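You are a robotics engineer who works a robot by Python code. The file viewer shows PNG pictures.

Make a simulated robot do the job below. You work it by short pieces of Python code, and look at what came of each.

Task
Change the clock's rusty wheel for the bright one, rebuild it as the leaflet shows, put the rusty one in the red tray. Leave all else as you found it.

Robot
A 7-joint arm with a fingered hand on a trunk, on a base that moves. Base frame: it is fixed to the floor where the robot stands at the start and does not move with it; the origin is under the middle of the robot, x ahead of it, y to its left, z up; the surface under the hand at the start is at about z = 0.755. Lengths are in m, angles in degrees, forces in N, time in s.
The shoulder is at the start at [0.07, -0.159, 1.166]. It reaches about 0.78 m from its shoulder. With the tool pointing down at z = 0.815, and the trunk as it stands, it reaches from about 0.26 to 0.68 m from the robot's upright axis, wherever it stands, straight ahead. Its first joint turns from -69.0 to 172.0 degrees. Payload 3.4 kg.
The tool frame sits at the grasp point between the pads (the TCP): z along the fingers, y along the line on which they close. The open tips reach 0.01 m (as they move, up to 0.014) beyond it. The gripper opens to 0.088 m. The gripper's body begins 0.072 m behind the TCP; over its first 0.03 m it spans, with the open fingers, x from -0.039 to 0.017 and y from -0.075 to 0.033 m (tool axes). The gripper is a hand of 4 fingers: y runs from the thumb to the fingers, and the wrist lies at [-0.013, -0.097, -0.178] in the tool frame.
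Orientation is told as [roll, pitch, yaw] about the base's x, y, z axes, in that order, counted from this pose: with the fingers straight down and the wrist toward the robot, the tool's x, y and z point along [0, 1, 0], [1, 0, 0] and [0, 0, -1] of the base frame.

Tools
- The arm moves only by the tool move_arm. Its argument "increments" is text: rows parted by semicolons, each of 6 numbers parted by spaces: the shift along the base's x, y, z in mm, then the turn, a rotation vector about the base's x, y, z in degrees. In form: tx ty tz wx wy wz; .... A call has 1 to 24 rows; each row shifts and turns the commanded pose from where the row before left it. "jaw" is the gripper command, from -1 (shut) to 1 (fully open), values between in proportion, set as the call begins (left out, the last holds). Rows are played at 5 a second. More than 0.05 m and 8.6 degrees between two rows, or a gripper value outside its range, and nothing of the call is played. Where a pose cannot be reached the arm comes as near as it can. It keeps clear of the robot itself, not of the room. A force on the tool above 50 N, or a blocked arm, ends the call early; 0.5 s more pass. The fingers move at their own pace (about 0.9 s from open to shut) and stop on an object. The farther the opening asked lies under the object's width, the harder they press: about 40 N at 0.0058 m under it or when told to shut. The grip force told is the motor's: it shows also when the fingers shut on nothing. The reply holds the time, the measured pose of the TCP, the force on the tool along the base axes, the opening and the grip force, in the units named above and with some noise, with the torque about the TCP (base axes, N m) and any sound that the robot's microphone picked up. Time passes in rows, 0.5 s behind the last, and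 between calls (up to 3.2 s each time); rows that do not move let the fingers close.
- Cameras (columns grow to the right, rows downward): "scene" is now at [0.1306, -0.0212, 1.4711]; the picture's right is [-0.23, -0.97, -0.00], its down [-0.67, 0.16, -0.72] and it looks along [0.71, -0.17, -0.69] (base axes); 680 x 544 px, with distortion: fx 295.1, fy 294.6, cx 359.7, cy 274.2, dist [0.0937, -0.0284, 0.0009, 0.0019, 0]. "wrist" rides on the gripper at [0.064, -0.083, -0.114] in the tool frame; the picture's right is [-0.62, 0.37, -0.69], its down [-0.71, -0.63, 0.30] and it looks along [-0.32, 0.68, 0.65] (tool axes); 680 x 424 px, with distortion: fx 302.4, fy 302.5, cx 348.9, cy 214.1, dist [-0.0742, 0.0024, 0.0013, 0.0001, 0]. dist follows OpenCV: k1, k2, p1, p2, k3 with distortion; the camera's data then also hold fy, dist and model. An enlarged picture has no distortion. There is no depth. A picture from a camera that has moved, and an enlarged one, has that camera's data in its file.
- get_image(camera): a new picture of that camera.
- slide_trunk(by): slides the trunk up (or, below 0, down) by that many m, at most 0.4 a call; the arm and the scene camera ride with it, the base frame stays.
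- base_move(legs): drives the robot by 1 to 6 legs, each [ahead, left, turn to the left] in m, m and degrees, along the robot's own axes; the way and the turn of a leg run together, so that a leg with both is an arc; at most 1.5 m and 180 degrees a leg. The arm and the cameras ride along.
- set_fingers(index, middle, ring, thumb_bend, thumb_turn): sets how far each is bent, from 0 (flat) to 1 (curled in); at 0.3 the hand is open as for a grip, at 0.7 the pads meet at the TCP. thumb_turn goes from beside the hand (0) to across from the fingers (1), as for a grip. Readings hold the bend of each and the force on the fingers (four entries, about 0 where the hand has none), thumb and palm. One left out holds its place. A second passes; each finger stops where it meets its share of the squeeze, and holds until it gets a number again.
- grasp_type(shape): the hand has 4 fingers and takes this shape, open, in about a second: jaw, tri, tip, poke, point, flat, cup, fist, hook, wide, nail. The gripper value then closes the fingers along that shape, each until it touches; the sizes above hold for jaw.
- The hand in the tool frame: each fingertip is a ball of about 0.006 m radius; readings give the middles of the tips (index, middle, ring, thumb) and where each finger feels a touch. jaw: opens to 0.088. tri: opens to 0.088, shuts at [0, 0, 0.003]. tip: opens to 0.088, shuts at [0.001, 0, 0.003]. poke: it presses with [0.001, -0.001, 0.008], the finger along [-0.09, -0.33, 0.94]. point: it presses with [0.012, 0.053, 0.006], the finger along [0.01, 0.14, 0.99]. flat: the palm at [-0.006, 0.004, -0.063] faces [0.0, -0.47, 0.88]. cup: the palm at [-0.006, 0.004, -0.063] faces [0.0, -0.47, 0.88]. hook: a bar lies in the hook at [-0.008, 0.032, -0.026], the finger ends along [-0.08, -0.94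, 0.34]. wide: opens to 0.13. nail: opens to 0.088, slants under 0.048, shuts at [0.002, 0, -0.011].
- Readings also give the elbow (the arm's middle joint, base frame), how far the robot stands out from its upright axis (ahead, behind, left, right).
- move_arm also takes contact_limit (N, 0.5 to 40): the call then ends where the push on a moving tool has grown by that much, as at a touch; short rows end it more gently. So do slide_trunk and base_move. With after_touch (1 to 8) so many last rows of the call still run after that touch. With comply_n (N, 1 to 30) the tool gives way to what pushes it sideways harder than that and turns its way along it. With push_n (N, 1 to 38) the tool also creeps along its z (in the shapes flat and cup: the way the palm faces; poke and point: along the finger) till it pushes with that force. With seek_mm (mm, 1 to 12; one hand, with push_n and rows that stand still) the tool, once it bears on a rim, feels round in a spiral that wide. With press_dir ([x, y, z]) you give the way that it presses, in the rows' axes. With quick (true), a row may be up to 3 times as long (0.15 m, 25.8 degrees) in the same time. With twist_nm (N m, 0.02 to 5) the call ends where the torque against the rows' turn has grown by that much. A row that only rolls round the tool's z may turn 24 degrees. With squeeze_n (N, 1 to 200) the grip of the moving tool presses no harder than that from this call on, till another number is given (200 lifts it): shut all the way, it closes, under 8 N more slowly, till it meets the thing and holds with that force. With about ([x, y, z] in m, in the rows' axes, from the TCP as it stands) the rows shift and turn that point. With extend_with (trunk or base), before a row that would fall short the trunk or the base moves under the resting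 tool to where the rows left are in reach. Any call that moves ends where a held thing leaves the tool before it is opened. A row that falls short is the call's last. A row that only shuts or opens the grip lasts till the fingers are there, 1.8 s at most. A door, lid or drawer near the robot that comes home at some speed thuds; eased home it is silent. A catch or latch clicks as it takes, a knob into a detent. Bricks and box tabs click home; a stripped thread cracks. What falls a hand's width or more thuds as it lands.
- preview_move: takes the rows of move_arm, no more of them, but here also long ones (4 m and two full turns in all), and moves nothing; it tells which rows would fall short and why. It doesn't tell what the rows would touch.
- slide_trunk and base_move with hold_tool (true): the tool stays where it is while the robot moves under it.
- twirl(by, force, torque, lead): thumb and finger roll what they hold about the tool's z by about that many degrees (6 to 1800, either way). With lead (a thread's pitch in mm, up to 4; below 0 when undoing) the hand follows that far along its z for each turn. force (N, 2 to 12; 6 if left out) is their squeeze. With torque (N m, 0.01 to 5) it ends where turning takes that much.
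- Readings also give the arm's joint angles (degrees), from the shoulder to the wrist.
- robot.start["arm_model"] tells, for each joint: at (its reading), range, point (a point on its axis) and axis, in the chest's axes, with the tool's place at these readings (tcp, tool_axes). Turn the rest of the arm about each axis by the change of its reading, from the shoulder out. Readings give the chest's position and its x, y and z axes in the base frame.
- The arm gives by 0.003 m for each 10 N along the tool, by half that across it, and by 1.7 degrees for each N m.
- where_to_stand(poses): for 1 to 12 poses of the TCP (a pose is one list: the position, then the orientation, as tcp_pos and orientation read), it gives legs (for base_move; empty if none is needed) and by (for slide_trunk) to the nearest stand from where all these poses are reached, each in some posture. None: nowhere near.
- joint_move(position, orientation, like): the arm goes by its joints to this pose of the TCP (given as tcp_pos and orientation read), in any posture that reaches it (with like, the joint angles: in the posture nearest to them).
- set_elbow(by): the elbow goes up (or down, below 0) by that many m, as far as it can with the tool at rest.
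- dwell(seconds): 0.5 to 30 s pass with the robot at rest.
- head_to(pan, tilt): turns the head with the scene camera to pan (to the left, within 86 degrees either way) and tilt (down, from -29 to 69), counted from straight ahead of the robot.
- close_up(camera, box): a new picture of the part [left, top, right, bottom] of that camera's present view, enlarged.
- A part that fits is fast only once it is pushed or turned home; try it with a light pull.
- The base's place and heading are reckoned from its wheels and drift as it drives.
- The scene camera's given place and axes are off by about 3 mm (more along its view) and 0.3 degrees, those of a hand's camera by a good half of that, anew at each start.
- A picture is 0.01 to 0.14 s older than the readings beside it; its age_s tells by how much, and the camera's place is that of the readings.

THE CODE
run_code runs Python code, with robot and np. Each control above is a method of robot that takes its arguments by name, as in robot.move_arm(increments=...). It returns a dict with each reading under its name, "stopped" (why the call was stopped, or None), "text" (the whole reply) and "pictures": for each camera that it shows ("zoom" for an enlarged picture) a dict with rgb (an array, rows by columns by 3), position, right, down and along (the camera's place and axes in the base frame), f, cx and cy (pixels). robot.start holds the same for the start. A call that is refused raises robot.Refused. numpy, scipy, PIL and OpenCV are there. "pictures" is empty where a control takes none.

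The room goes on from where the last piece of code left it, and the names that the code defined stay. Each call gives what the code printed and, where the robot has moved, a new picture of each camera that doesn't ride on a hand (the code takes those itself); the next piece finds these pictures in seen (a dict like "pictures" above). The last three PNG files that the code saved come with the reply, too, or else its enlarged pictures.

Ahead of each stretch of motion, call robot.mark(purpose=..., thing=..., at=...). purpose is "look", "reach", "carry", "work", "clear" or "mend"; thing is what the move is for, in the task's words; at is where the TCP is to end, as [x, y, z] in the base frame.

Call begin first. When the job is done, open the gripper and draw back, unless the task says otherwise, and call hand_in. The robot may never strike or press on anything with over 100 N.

Request:
begin()

```text
The code runs in /workdir/runs/start0.
clock: 0.0
tcp_pos: [0.3229, -0.3917, 0.9442]
orientation: [-0.1, -0.1, 0.1]
wrist_force: [-0.2, 0.1, 0.9]
wrist_torque: [-0.01, 0.0, 0.03]
grip_width: 0.0878
grip_force: 0.0
shape: jaw
bend: [0.3, 0.3, 0.3, 0.3, 0.97]
finger forces: [0.0, 0.0, 0.1, 0.0, 0.0, 0.0]
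fingertips: [[0.0044, 0.0492, 0.0018], [-0.0091, 0.0503, 0.0035], [-0.0233, 0.0497, 0.0004], [-0.0001, -0.0503, 0.0009]]
joint angles: [150.7, 18.2, -54.5, 130.2, -79.9, 43.1, 34.5]
elbow: [0.2087, -0.2662, 1.3831]
trunk travel left (down, up): [-0.789, 0.051]
robot x, y, heading: [0.0018, -0.0005, -0.0]
stands out: [0.387, 0.225, 0.227, 0.456]
chest position: [-0.0002, -0.0016, 1.1661]
chest axes: [[1.0, 0.0, -0.0002], [0.0, 1.0, 0.0015], [0.0002, -0.0015, 1.0]]
head pan, tilt: [-13.3, 43.5]
at 0 s; pictures: scene
```

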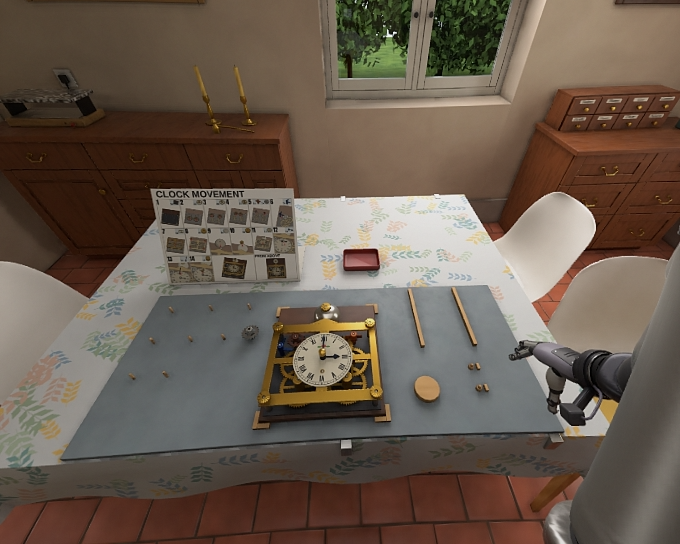

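```python
from PIL import Image
import cv2, json
def save(p,name):
    Image.fromarray(p['rgb']).save(name)
print(robot.start.keys())
r=robot.close_up(camera='scene',box=[145,180,305,290]); save(r['pictures']['zoom'],'a.png'); print(r['text'])
print({k:v for k,v in r['pictures']['zoom'].items() if k!='rgb'}, r['pictures']['zoom']['rgb'].shape)
r=robot.close_up(camera='scene',box=[235,290,410,435]); save(r['pictures']['zoom'],'b.png')
r=robot.close_up(camera='scene',box=[110,285,270,400]); save(r['pictures']['zoom'],'c.png')
```

```text
dict_keys(['stopped', 'text', 'clock', 'tcp_pos', 'orientation', 'wrist_force', 'wrist_torque', 'grip_width', 'grip_force', 'shape', 'bend', 'finger forces', 'fingertips', 'joint angles', 'elbow', 'trunk travel left (down, up)', 'robot x, y, heading', 'stands out', 'chest position', 'chest axes', 'head pan, tilt', 'pictures', 'arm_model'])
4.44 times; it has an f, cx and cy of its own
{'position': array([ 0.1306, -0.0212,  1.4711]), 'right': array([-0.2305, -0.9731, -0.0014]), 'down': array([-0.6702,  0.1598, -0.7248]), 'along': array([ 0.7055, -0.1661, -0.689 ]), 'f': 1310.7, 'cx': 920.7, 'cy': 445.0, 'age_s': 0.087} (545, 680, 3)
at 0 s; pictures: a.png, b.png, c.png
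```

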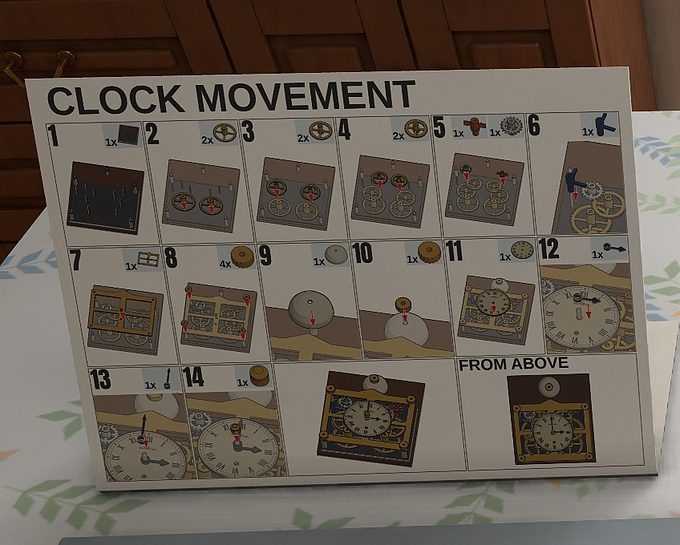

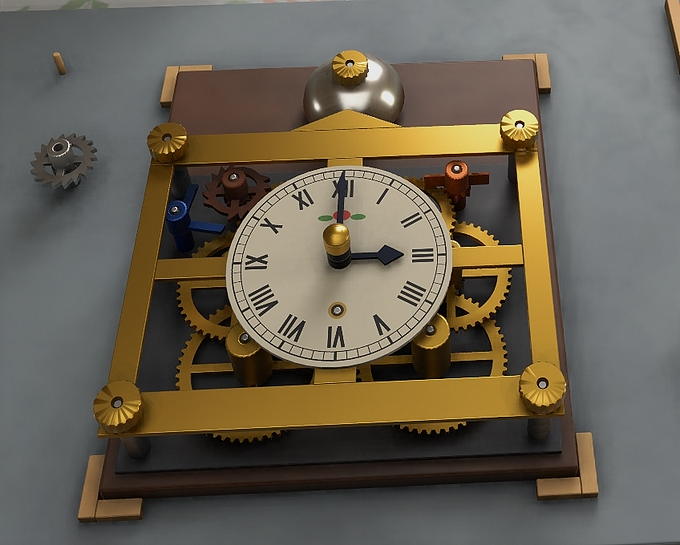

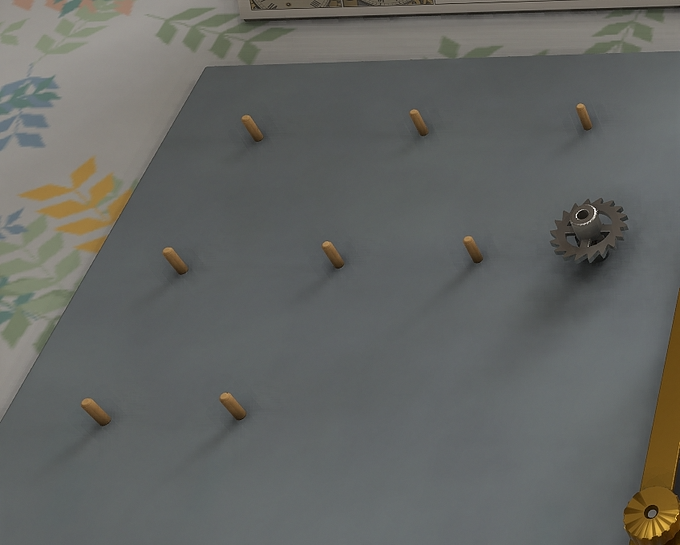

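```python
def zoom(box,name,cam='scene',up=1):
    r=robot.close_up(camera=cam,box=box); p=r['pictures']['zoom']
    im=Image.fromarray(p['rgb'])
    if up!=1: im=im.resize((int(im.width*up),int(im.height*up)),Image.LANCZOS)
    im.save(name); return p
zoom([150,198,230,262],'a.png',up=1.6)
zoom([222,198,302,262],'b.png',up=1.6)
zoom([160,240,240,290],'c.png',up=1.6)
```

```text
at 0 s; pictures: a.png, b.png, c.png
```

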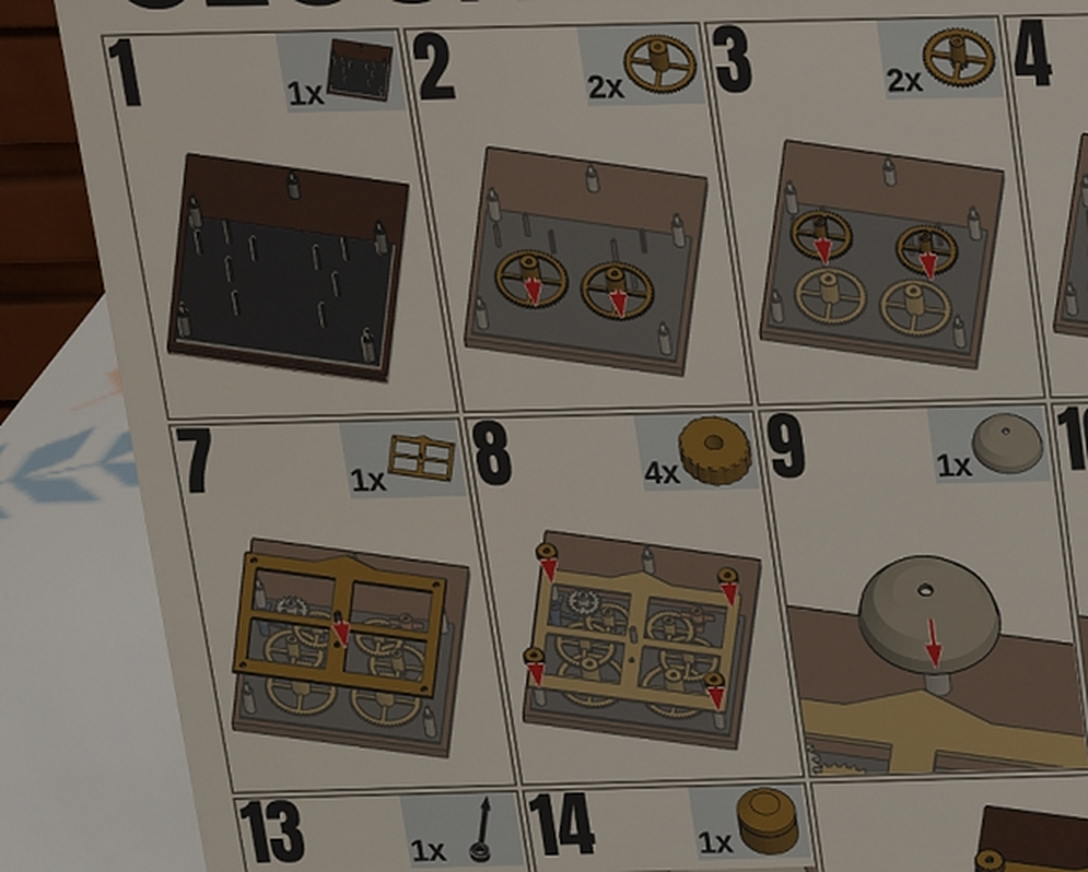

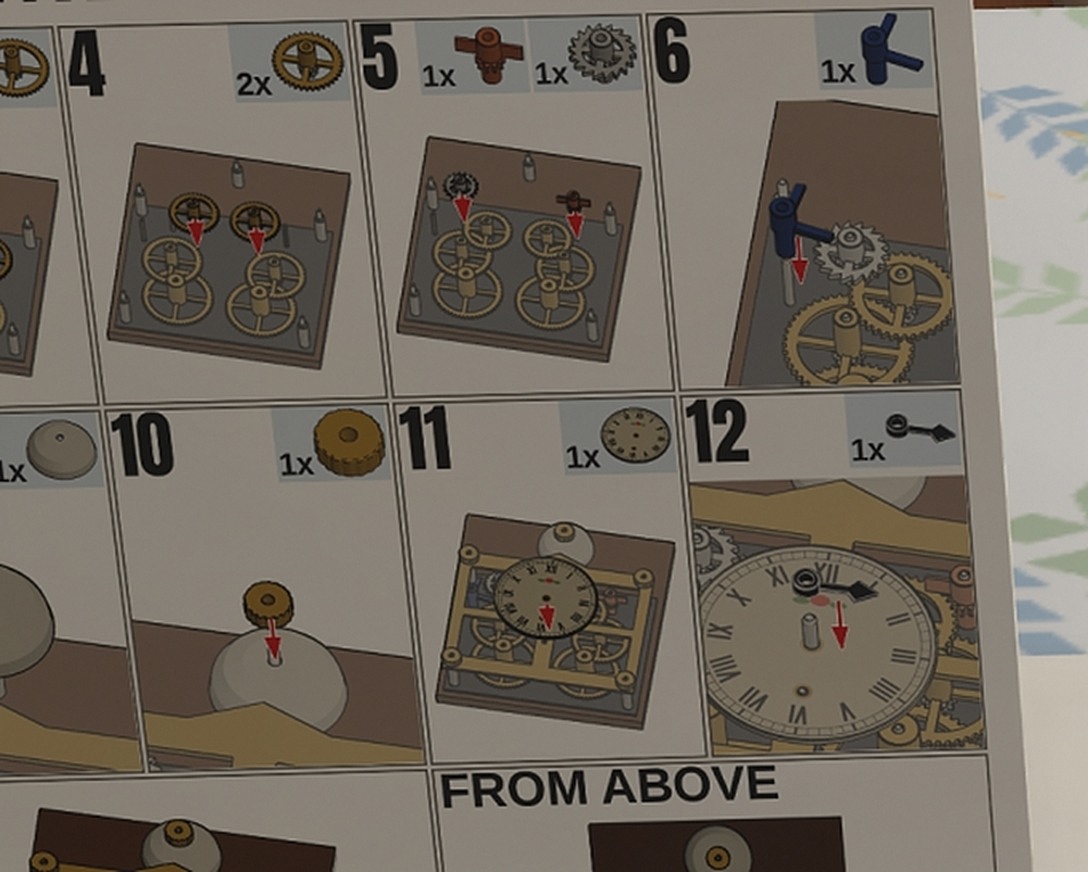

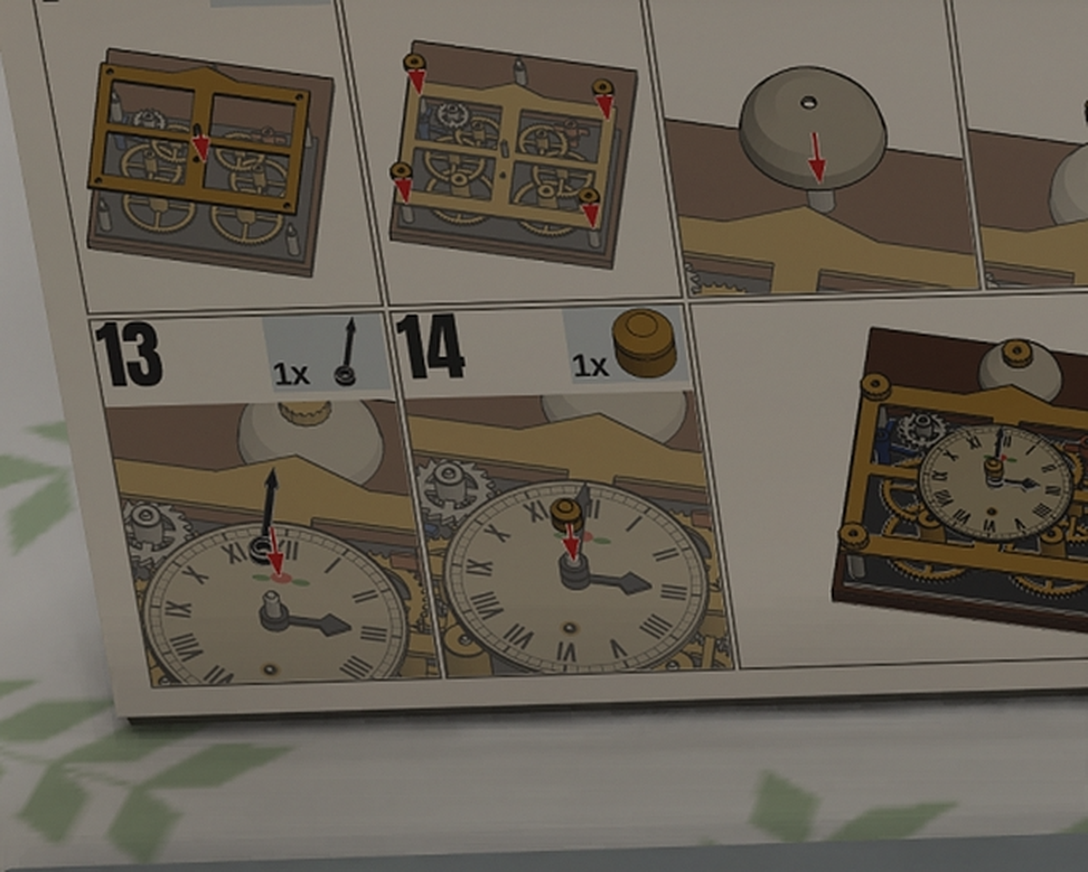

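```python
zoom([225,240,305,290],'a.png',up=1.6)
zoom([395,275,515,410],'b.png',up=1.6)
zoom([265,315,335,371],'c.png',up=1.6)
```

```text
at 0 s; pictures: a.png, b.png, c.png
```

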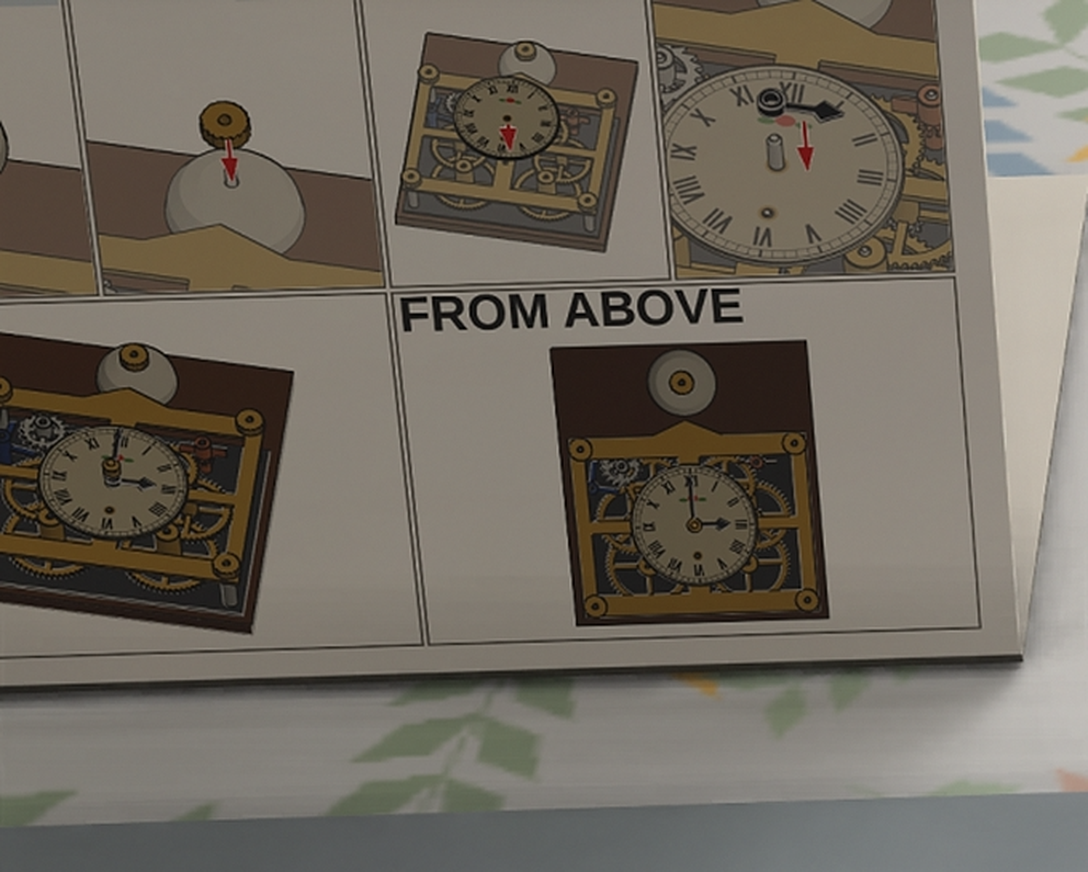

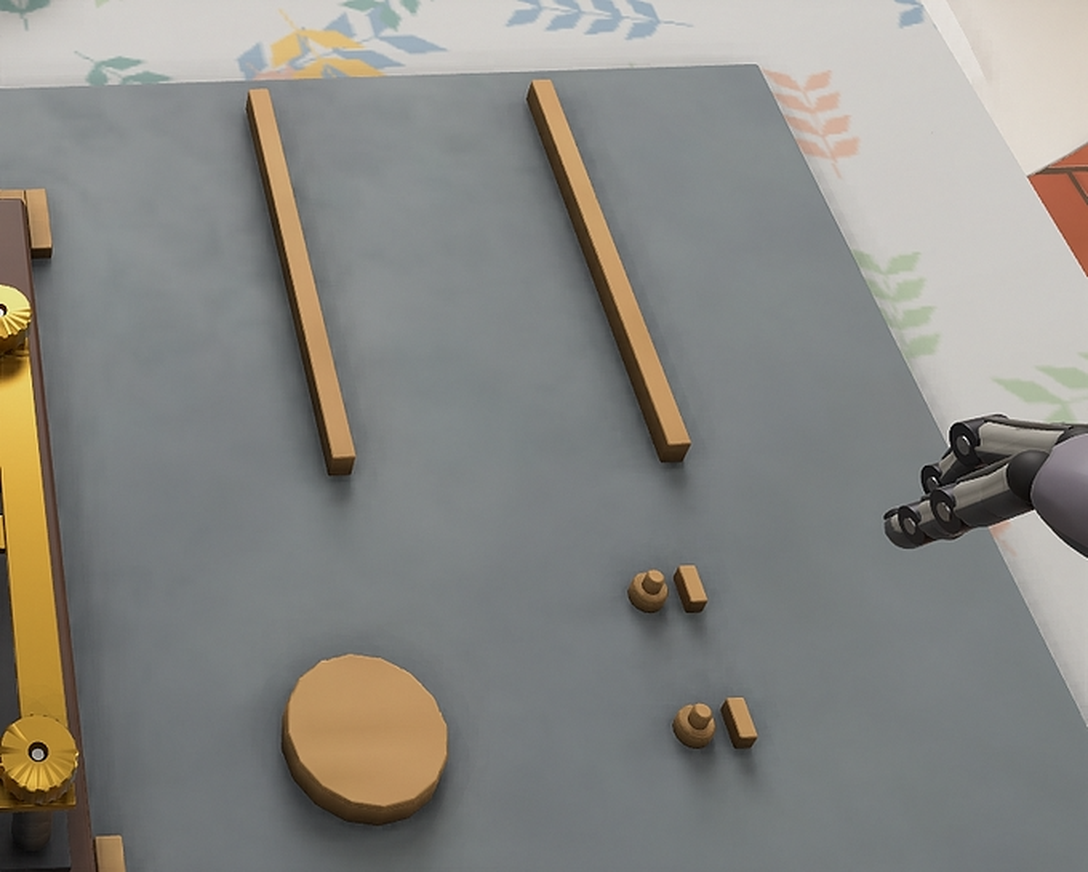

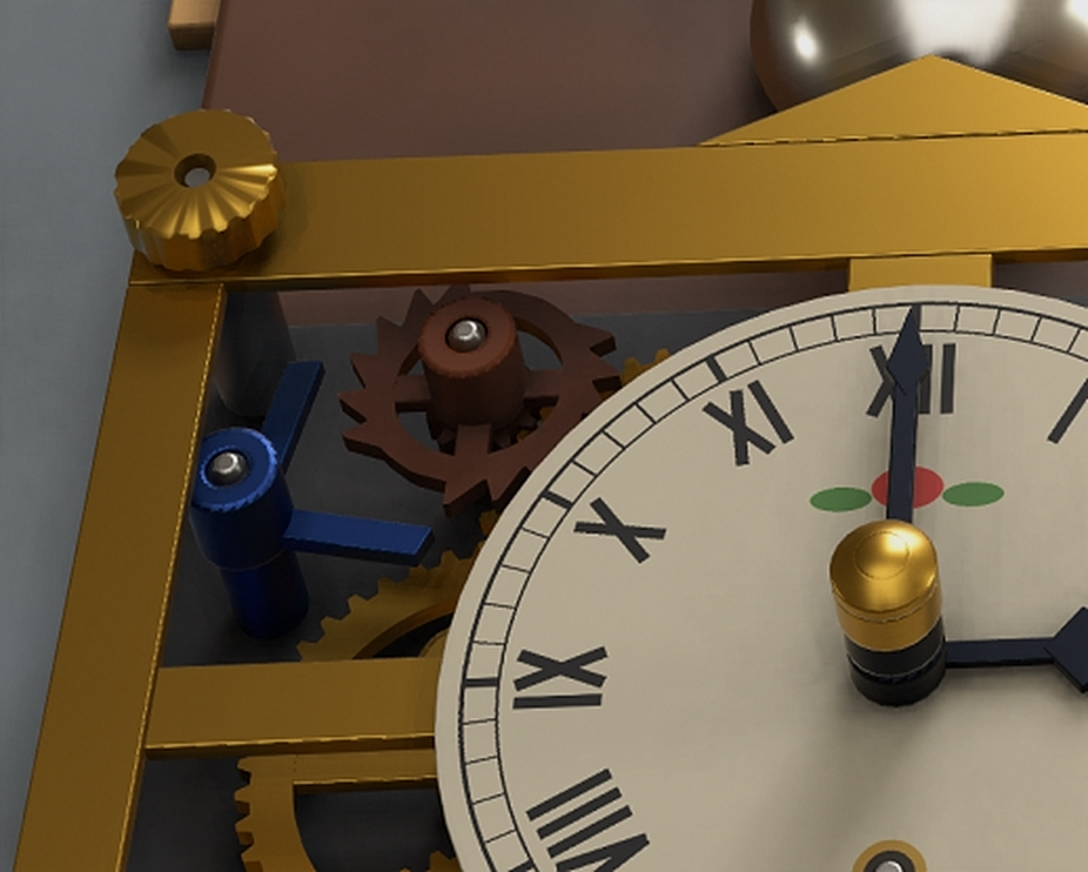

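```python
r=robot.get_image(camera='wrist'); W0=r['pictures']['wrist']; 
Image.fromarray(W0['rgb']).resize((1360,848),Image.LANCZOS).save('a.png')
print({k:v for k,v in W0.items() if k!='rgb'})
S0=robot.start['pictures']['scene']
print({k:v for k,v in S0.items() if k!='rgb'})
print(robot.start['arm_model'])
def ray(p,u,v):
    if 'dist' in p and p.get('dist') is not None:
        K=np.array([[p['f'],0,p['cx']],[0,p.get('fy',p['f']),p['cy']],[0,0,1]])
        x,y=cv2.undistortPoints(np.array([[[u,v]]],float),K,np.array(p['dist'],float))[0,0]
    else:
        x=(u-p['cx'])/p['f']; y=(v-p['cy'])/p['f']
    d=np.array(p['along'])+x*np.array(p['right'])+y*np.array(p['down'])
    return np.array(p['position']),d/np.linalg.norm(d)
def onz(p,u,v,z):
    o,d=ray(p,u,v); return o+d*(z-o[2])/d[2]
for n,(u,v) in dict(bl=(253,428),br=(391,421),tl=(276,307),tr=(379,305),bright=(251,338),disc=(427,392),hp1=(471,368),hp2=(478,390),r1a=(410,289),r1b=(423,348),r2a=(454,288),r2b=(476,345),tray=(361,262),p1=(173,312),p2=(212,310),p3=(250,308),p4=(154,343),p5=(191,341),p6=(225,340),p7=(134,379),p8=(167,377),matbl=(60,459),matbr=(563,432)).items():
    print(n,onz(S0,u,v,0.755).round(3))
```

```text
{'position': array([ 0.239 , -0.3263,  1.0568]), 'right': array([ 0.3679, -0.6199,  0.6931]), 'down': array([-0.6293, -0.7147, -0.3051]), 'along': array([ 0.6845, -0.324 , -0.653 ]), 'f': 302.4, 'cx': 348.9, 'cy': 214.1, 'fy': 302.5, 'dist': array([-0.0742,  0.0024,  0.0013,  0.0001,  0.    ]), 'model': 'radial', 'age_s': 0.081}
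{'position': array([ 0.1306, -0.0212,  1.4711]), 'right': array([-0.2305, -0.9731, -0.0014]), 'down': array([-0.6702,  0.1598, -0.7248]), 'along': array([ 0.7055, -0.1661, -0.689 ]), 'f': 295.1, 'cx': 359.7, 'cy': 274.2, 'fy': 294.6, 'dist': array([ 0.0937, -0.0284,  0.0009,  0.0019,  0.    ]), 'model': 'radial', 'age_s': 0.087}
{'at': [150.67, 18.24, -54.49, 130.24, -79.93, 43.05, 34.53], 'range': [[-66.0, 170.0], [-23.0, 147.0], [-147.0, 147.0], [2.0, 144.0], [-164.0, 164.0], [-115.0, 115.0], [-172.0, 172.0]], 'point': [[0.0698, -0.0904, 0.0004], [0.0698, -0.1571, 0.0005], [0.1088, -0.1832, 0.07], [0.2108, -0.2664, 0.2178], [0.2271, -0.3239, 0.1404], [0.2253, -0.4013, -0.0426], [0.2584, -0.4014, -0.0865]], 'axis': [[0.0, -1.0, 0.0015], [0.8719, -0.0007, -0.4896], [0.465, -0.3118, 0.8286], [0.7988, 0.5512, -0.2409], [-0.0091, -0.3894, -0.921], [0.4526, -0.8229, 0.3434], [0.6021, -0.002, -0.7984]], 'slides': [False, False, False, False, False, False, False], 'tcp': [0.3223, -0.3891, -0.2204], 'tool_axes': [[0.0, 1.0, -0.0026], [1.0, 0.0, 0.0004], [0.0004, -0.0026, -1.0]]}
bl [0.434 0.153 0.755]
br [ 0.375 -0.151  0.755]
tl [0.779 0.096 0.755]
tr [ 0.712 -0.221  0.755]
bright [0.68  0.167 0.755]
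disc [ 0.418 -0.257  0.755]
hp1 [ 0.453 -0.393  0.755]
hp2 [ 0.397 -0.38   0.755]
r1a [ 0.755 -0.34   0.755]
r1b [ 0.535 -0.295  0.755]
r2a [ 0.727 -0.483  0.755]
r2b [ 0.512 -0.441  0.755]
tray [ 0.926 -0.214  0.755]
p1 [0.834 0.395 0.755]
p2 [0.814 0.285 0.755]
p3 [0.794 0.174 0.755]
p4 [0.728 0.42  0.755]
p5 [0.71  0.326 0.755]
p6 [0.69  0.236 0.755]
p7 [0.627 0.439 0.755]
p8 [0.612 0.363 0.755]
matbl [0.474 0.528 0.755]
matbr [ 0.276 -0.508  0.755]
at 0 s; pictures: a.png
```

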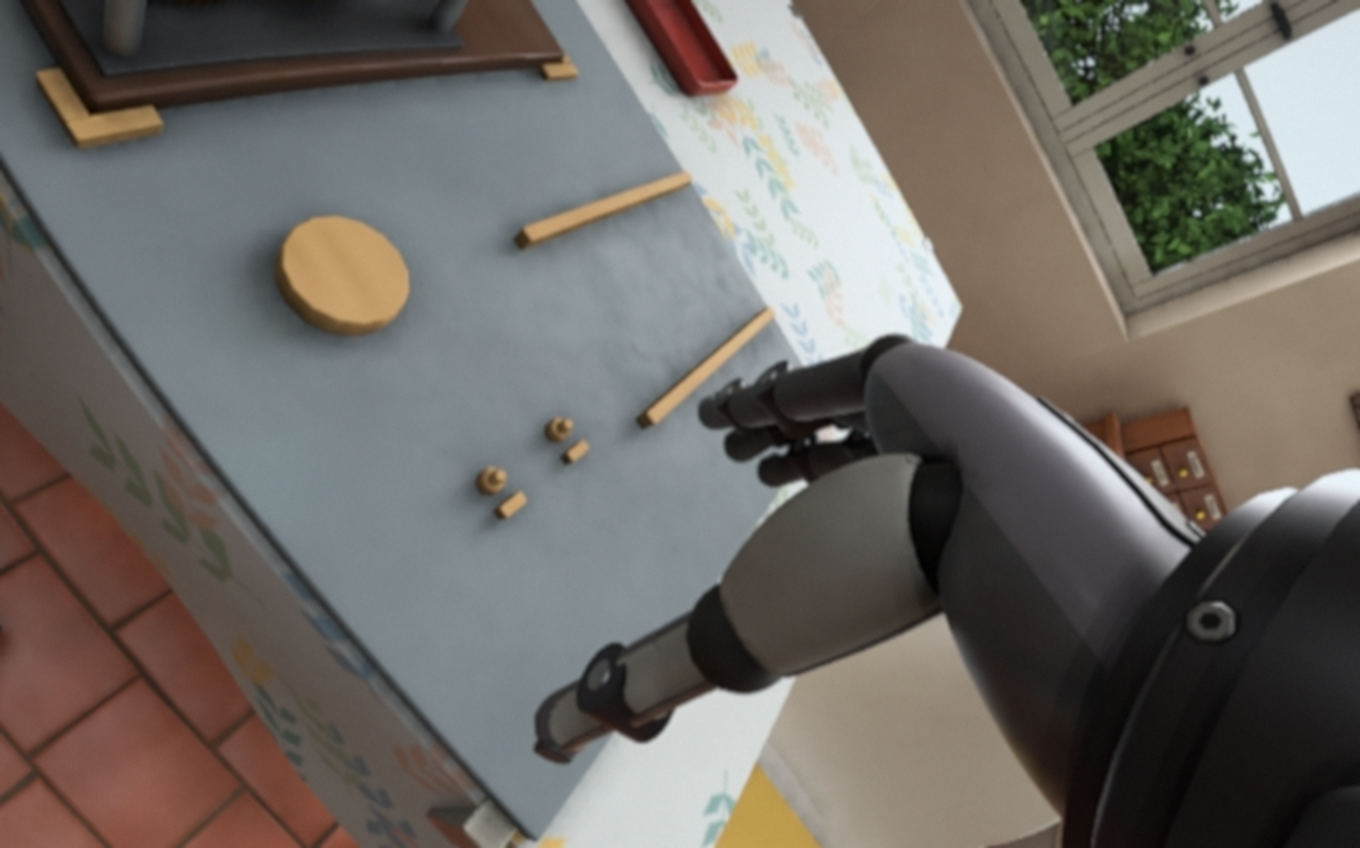

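```python
import pickle
DB={}
def zoom(box,name=None,cam='scene',up=1,key=None):
    r=robot.close_up(camera=cam,box=[float(b) for b in box]); p=r['pictures']['zoom']
    if name:
        im=Image.fromarray(p['rgb'])
        if up!=1: im=im.resize((int(im.width*up),int(im.height*up)),Image.LANCZOS)
        im.save(name)
    if key: DB[key]=p
    return p
def proj(p,X):
    X=np.atleast_2d(np.array(X,float))-np.array(p['position'])
    c=np.stack([X@np.array(p['right']),X@np.array(p['down']),X@np.array(p['along'])],1)
    x=c[:,0]/c[:,2]; y=c[:,1]/c[:,2]
    if p.get('dist') is not None:
        k1,k2,p1,p2,k3=p['dist']; r2=x*x+y*y; s=1+k1*r2+k2*r2**2+k3*r2**3
        x,y=x*s+2*p1*x*y+p2*(r2+2*x*x), y*s+p1*(r2+2*y*y)+2*p2*x*y
    return np.stack([p['cx']+p['f']*x,p['cy']+p.get('fy',p['f'])*y],1)
def zoom_at(X,w=113,name=None,cam='scene',key=None,up=1,full=None):
    if full is None: full=robot.get_image(camera=cam)['pictures'][cam]
    u,v=proj(full,X)[0]; H,W=full['rgb'].shape[:2]; h=w*H/W
    l=min(max(u-w/2,0),W-w); t=min(max(v-h/2,0),H-h)
    return zoom([l,t,l+w,t+h],name,cam,up,key)
def grid(p,name,up=2,step=50,crop=None,pts=None):
    im=p['rgb']; x0=y0=0
    if crop: x0,y0,x1,y1=crop; im=im[y0:y1,x0:x1]
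    im=cv2.resize(im,None,fx=up,fy=up,interpolation=cv2.INTER_CUBIC).copy()
    H,W=im.shape[:2]
    if step:
      for u in range((x0//step+1)*step,x0+int(W/up),step):
        X=int((u-x0+0.5)*up-0.5); cv2.line(im,(X,0),(X,8),(0,255,255),1); cv2.putText(im,str(u),(X-12,20),0,0.4,(0,255,255),1)
        for v in range((y0//step+1)*step,y0+int(H/up),step):
            Y=int((v-y0+0.5)*up-0.5); cv2.drawMarker(im,(X,Y),(0,255,255),0,5,1)
      for v in range((y0//step+1)*step,y0+int(H/up),step):
        Y=int((v-y0+0.5)*up-0.5); cv2.putText(im,str(v),(2,Y+4),0,0.4,(0,255,255),1)
    if pts is not None:
        for (u,v) in pts:
            if np.isfinite(u) and abs(u)<1e4 and abs(v)<1e4: cv2.circle(im,(int(round(((u-x0+0.5)*up-0.5)*16)),int(round(((v-y0+0.5)*up-0.5)*16))),16,(255,0,0),-1,cv2.LINE_AA,4)
    Image.fromarray(im).save(name)
DB['S0']=S0; DB['W0']=W0
zoom([235,290,410,435],key='s0_all')
zoom([262,295,375,385],key='s0_top')
zoom([250,345,363,435],key='s0_bl')
zoom([295,345,408,435],key='s0_br')
zoom([290,295,403,385],key='s0_tr')
zoom([200,290,313,380],key='s0_bright')
zoom([400,330,513,420],key='s0_rest')
zoom([390,275,503,365],key='s0_rails')
zoom([305,215,418,305],key='s0_tray')
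p=DB['s0_all']
for z in (0.81,0.83,0.85):
    a=onz(p,226,268,z); b=onz(p,453,264,z); c=onz(p,345,166,z); d=onz(p,335,368,z)
    print(z,np.linalg.norm(a-b),np.linalg.norm(c-d),(a+b)/2)
    N=[onz(p,u,v,z+0.01) for u,v in [(167,138),(518,124),(118,402),(542,383)]]
    print(np.round(N,3),np.linalg.norm(N[0]-N[1]),np.linalg.norm(N[0]-N[2]))
grid(DB['s0_top'],'a.png');grid(DB['s0_bl'],'b.png');grid(DB['s0_bright'],'c.png')
```

```text
0.81 0.14686130133789188 0.14664348859968196 [ 0.53024192 -0.02104708  0.81      ]
[[ 0.652  0.083  0.82 ]
 [ 0.607 -0.16   0.82 ]
 [ 0.466  0.117  0.82 ]
 [ 0.42  -0.126  0.82 ]] 0.24698848492233275 0.1887159164523212
0.83 0.1424183637690554 0.14220714043451232 [ 0.51815171 -0.0210517   0.83      ]
[[ 0.636  0.079  0.84 ]
 [ 0.592 -0.156  0.84 ]
 [ 0.456  0.113  0.84 ]
 [ 0.411 -0.123  0.84 ]] 0.23940167844337926 0.1829190828951927
0.85 0.1379754262002188 0.13777079226934272 [ 0.5060615  -0.02105633  0.85      ]
[[ 0.62   0.076  0.86 ]
 [ 0.577 -0.152  0.86 ]
 [ 0.446  0.109  0.86 ]
 [ 0.402 -0.12   0.86 ]] 0.23181487196442568 0.17712224933806414
at 0 s; pictures: a.png, b.png, c.png
```

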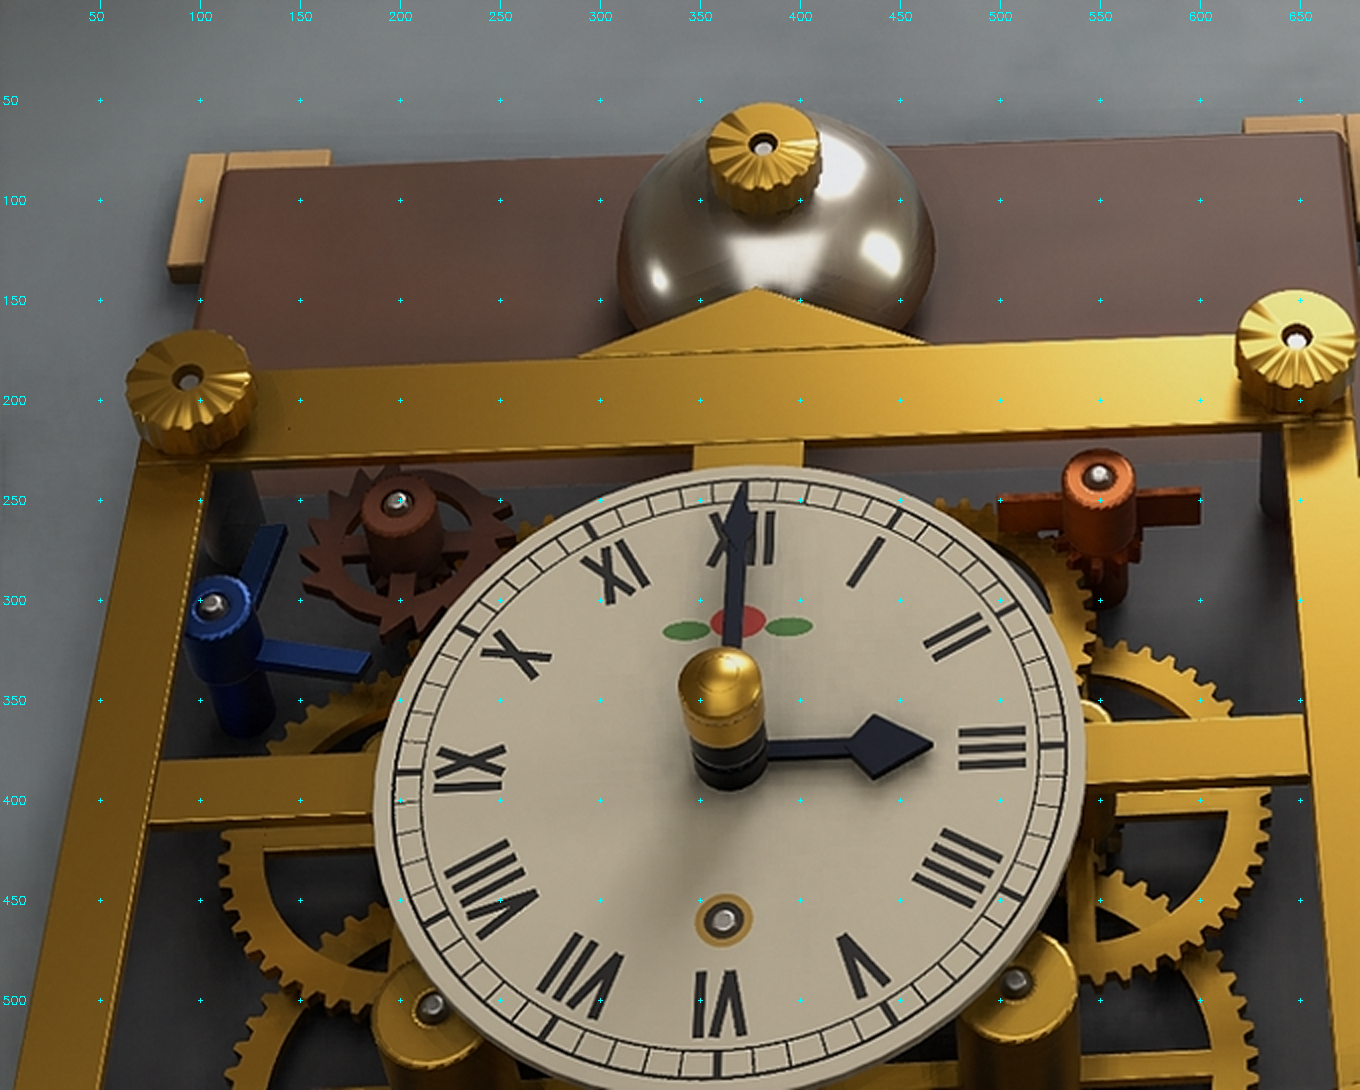

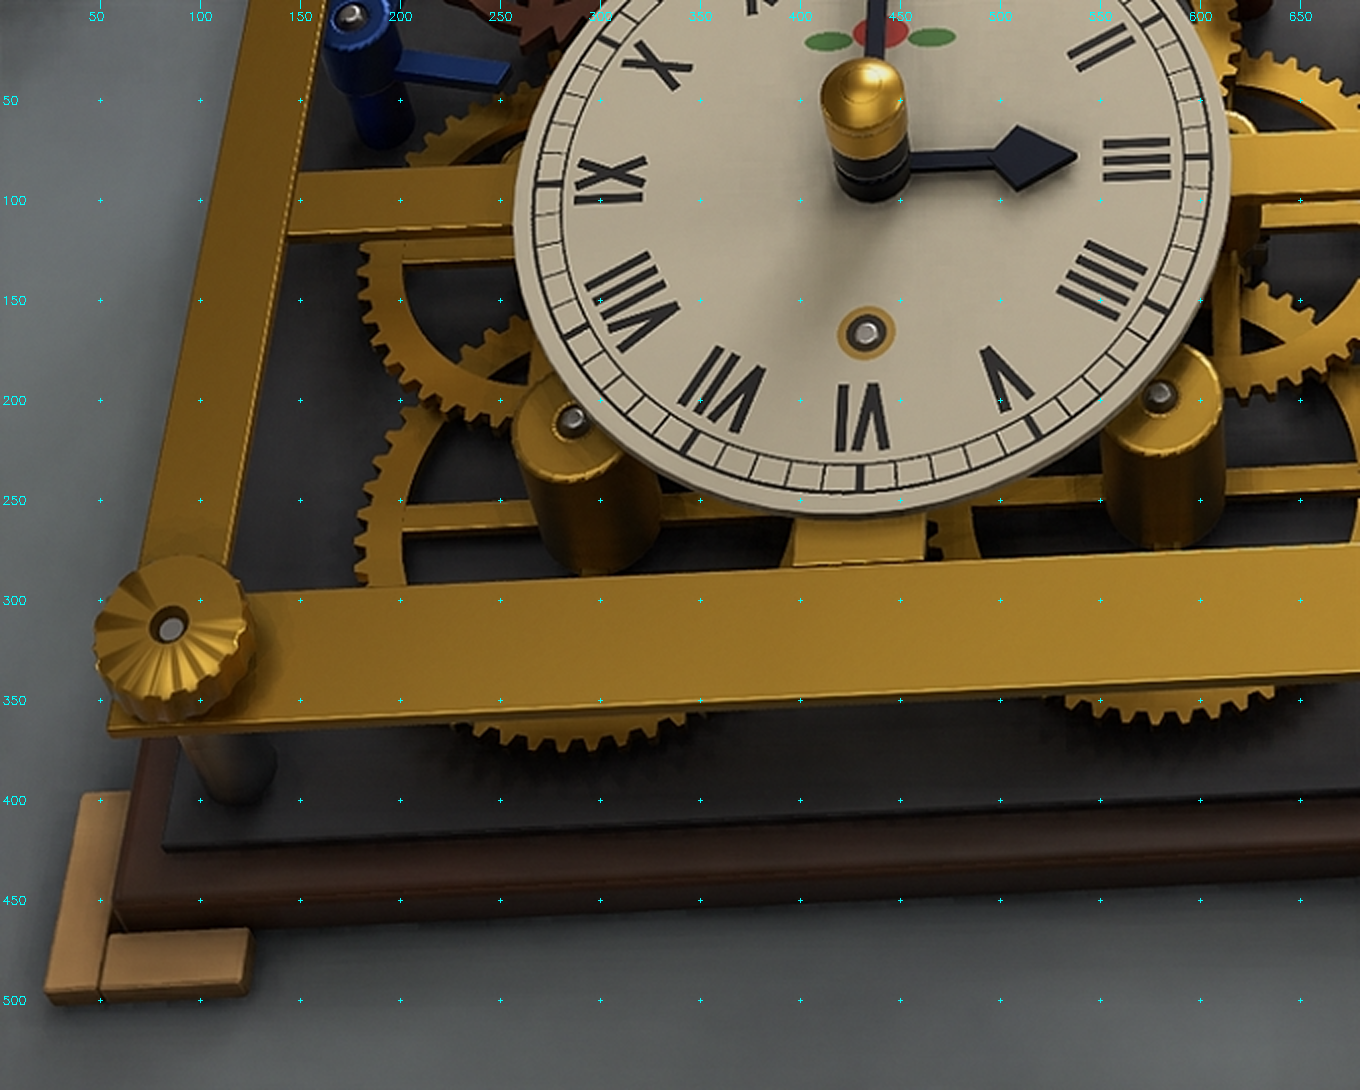

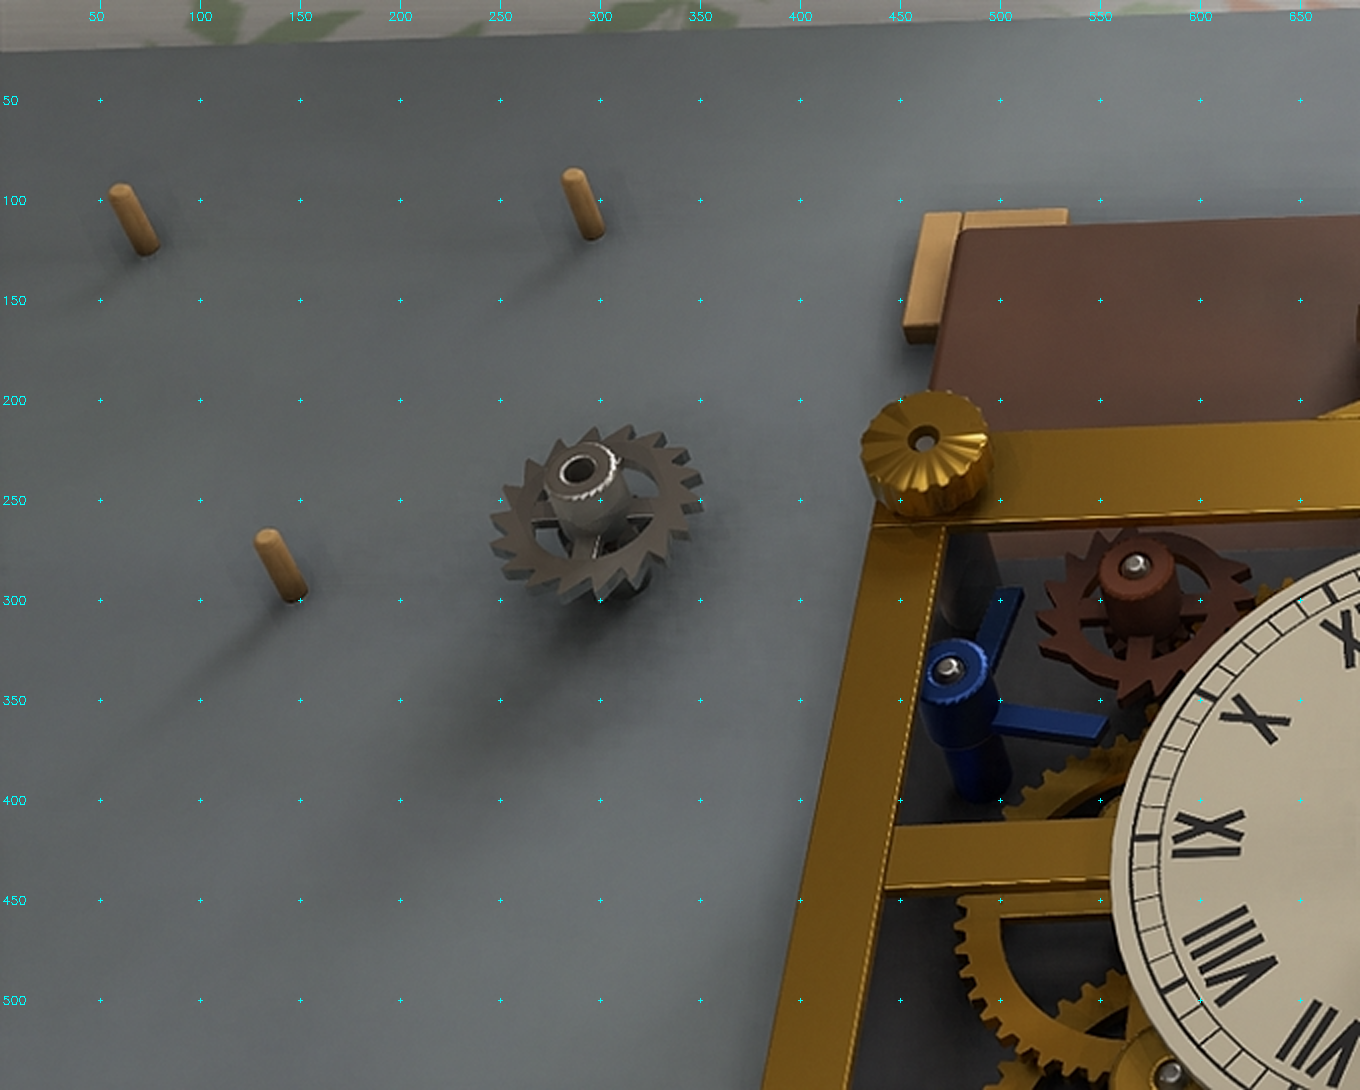

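```python
from scipy.spatial.transform import Rotation as Rot
from scipy.optimize import least_squares
AM=robot.start['arm_model']
Q0=np.array(AM['at']); PT=np.array(AM['point']); AX=np.array(AM['axis']); AX/=np.linalg.norm(AX,axis=1)[:,None]; RG=np.array(AM['range'])
TC=np.array(AM['tcp']); TA=np.array(AM['tool_axes']).T
def fk(q,allp=False):
    R=np.eye(3); t=np.zeros(3); P=[]
    for i in range(7):
        P.append(R@PT[i]+t)
        Ri=Rot.from_rotvec(AX[i]*np.radians(q[i]-Q0[i])).as_matrix()
        ti=PT[i]-Ri@PT[i]
        t=R@ti+t; R=R@Ri
    if allp: return R@TC+t,R@TA,np.array(P)
    return R@TC+t,R@TA
R0=np.array([[0,1,0],[1,0,0],[0,0,-1.]]).T
def Rori(o): return Rot.from_euler('xyz',o,degrees=True).as_matrix()@R0
def ori_of(R): return Rot.from_matrix(R@R0.T).as_euler('xyz',degrees=True)
def ik(p,R,q0=Q0,m=4):
    def f(q):
        pp,RR=fk(q)
        return np.r_[(pp-p)*1000,np.degrees(Rot.from_matrix(RR@R.T).as_rotvec())*3,(q-q0)*0.004]
    s=least_squares(f,np.clip(q0,RG[:,0]+m+.1,RG[:,1]-m-.1),bounds=(RG[:,0]+m,RG[:,1]-m),max_nfev=60)
    return s.x,np.linalg.norm(s.fun[:6])
# table frame
S=DB['S0']
e1=onz(S,60,459,0.755); e2=onz(S,563,432,0.755); d=(e1-e2); TH=np.degrees(np.arctan2(d[1],d[0]))-90; print('table heading',TH)
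def T(a,l,z=0):
    c,s=np.cos(np.radians(TH)),np.sin(np.radians(TH)); return np.array([a*c-l*s,a*s+l*c,z])
def Ti(X):
    c,s=np.cos(np.radians(TH)),np.sin(np.radians(TH)); X=np.array(X); return np.array([X[0]*c+X[1]*s,-X[0]*s+X[1]*c,X[2]])
for n,X in dict(nTL=[.628,.078,.85],nTR=[.585,-.154,.85],nBL=[.451,.111,.85],nBR=[.406,-.121,.85],ctr=[.512,-.021,.84]).items(): print(n,Ti(X).round(3))
print('clip',Ti(onz(S,346,449,0.755)), 'edge', Ti(onz(S,200,466,0.755)))
print(np.linalg.norm(PT[3]-PT[1]),np.linalg.norm(PT[5]-PT[3]),np.linalg.norm(TC-PT[5]))
zoom([290,420,403,510],'a.png',up=1.5)
zoom([480,380,680,544],'b.png',up=1.5)
```

```text
table heading -10.786431762027277
nTL [0.602 0.194 0.85 ]
nTR [ 0.603 -0.042  0.85 ]
nBL [0.422 0.193 0.85 ]
nBR [ 0.421 -0.043  0.85 ]
ctr [0.507 0.075 0.84 ]
clip [0.34546184 0.02480208 0.755     ] edge [0.33358579 0.32164101 0.755     ]
0.28115259202077436 0.2936263271574945 0.20290559381150633
at 0 s; pictures: a.png, b.png
```

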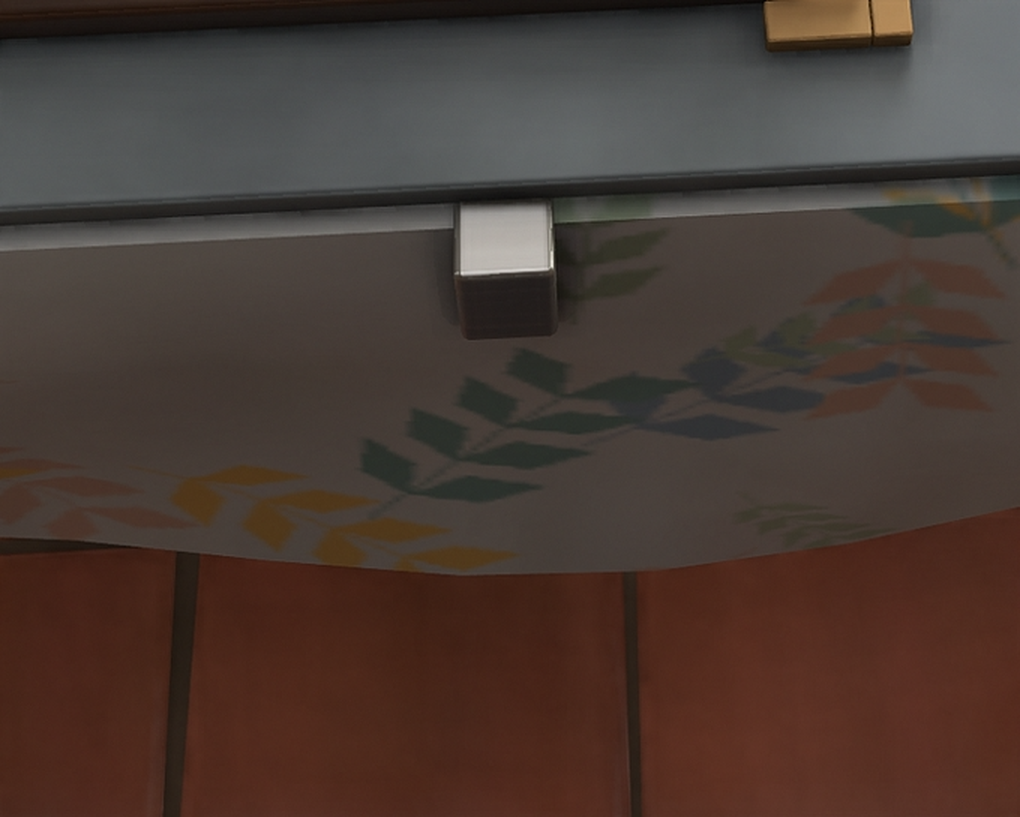

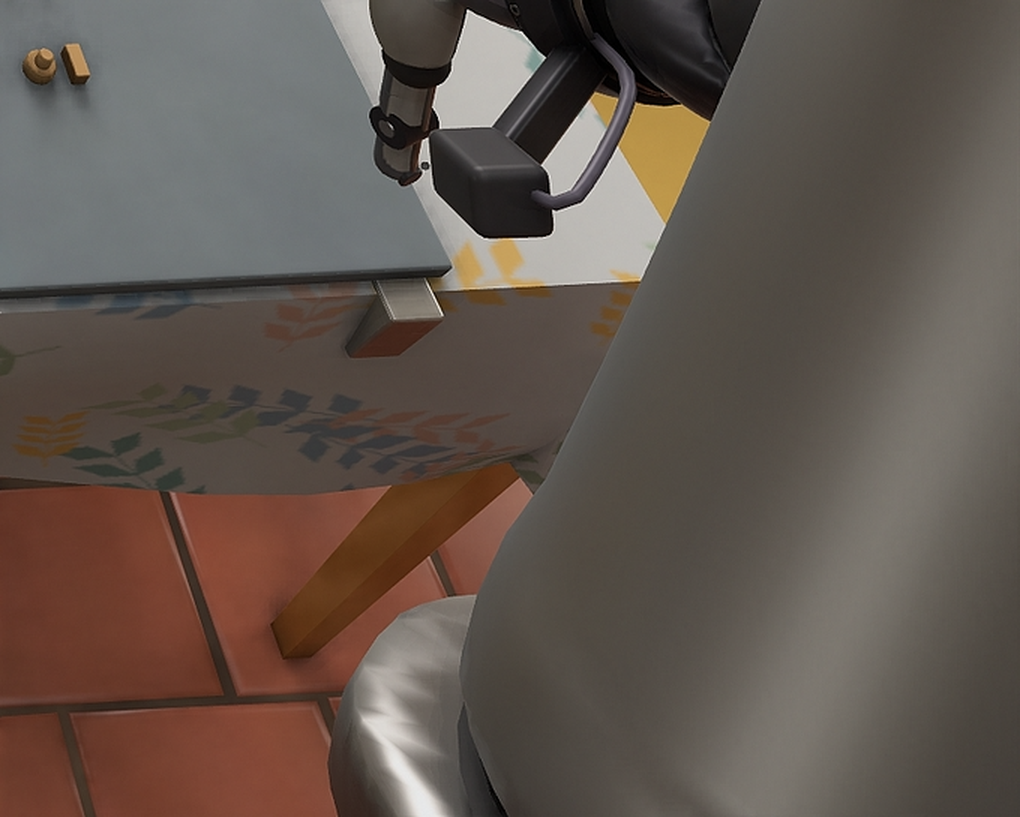

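```python
def mark(p,t,at): robot.mark(purpose=p,thing=t,at=[float(x) for x in at])
mark('look','clock',robot.start['tcp_pos'])
r=robot.head_to(pan=0,tilt=66); print(r['text'])
S1=robot.get_image(camera='scene')['pictures']['scene']; DB['S1']=S1
print({k:v for k,v in S1.items() if k!='rgb'})
```

```text
clock: 1.3
tcp_pos: [0.3233, -0.3917, 0.9445]
orientation: [0.0, -0.1, 0.1]
wrist_force: [-0.4, -0.3, -0.1]
wrist_torque: [-0.02, 0.02, -0.01]
grip_width: 0.0878
grip_force: 0.0
shape: jaw
bend: [0.3, 0.3, 0.3, 0.3, 0.97]
finger forces: [0.0, 0.0, 0.1, 0.0, 0.1, 0.1]
fingertips: [[0.0044, 0.0492, 0.0018], [-0.0091, 0.0503, 0.0035], [-0.0233, 0.0497, 0.0004], [-0.0001, -0.0503, 0.0009]]
joint angles: [150.7, 18.2, -54.5, 130.2, -80.1, 43.0, 34.8]
elbow: [0.2087, -0.2662, 1.3831]
trunk travel left (down, up): [-0.789, 0.051]
robot x, y, heading: [0.0018, -0.0005, -0.0]
stands out: [0.387, 0.225, 0.227, 0.457]
chest position: [-0.0002, -0.0016, 1.1661]
chest axes: [[1.0, 0.0, -0.0002], [0.0, 1.0, 0.0015], [0.0002, -0.0015, 1.0]]
head pan, tilt: [0.0, 66.0]
{'position': array([ 0.1098, -0.0021,  1.4429]), 'right': array([ 3.0e-04, -1.0e+00, -1.5e-03]), 'down': array([-9.135e-01,  3.000e-04, -4.069e-01]), 'along': array([ 0.4069,  0.0015, -0.9135]), 'f': 295.1, 'cx': 359.7, 'cy': 274.2, 'fy': 294.6, 'dist': array([ 0.0937, -0.0284,  0.0009,  0.0019,  0.    ]), 'model': 'radial', 'age_s': 0.112}
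at 1 s; pictures: scene
```

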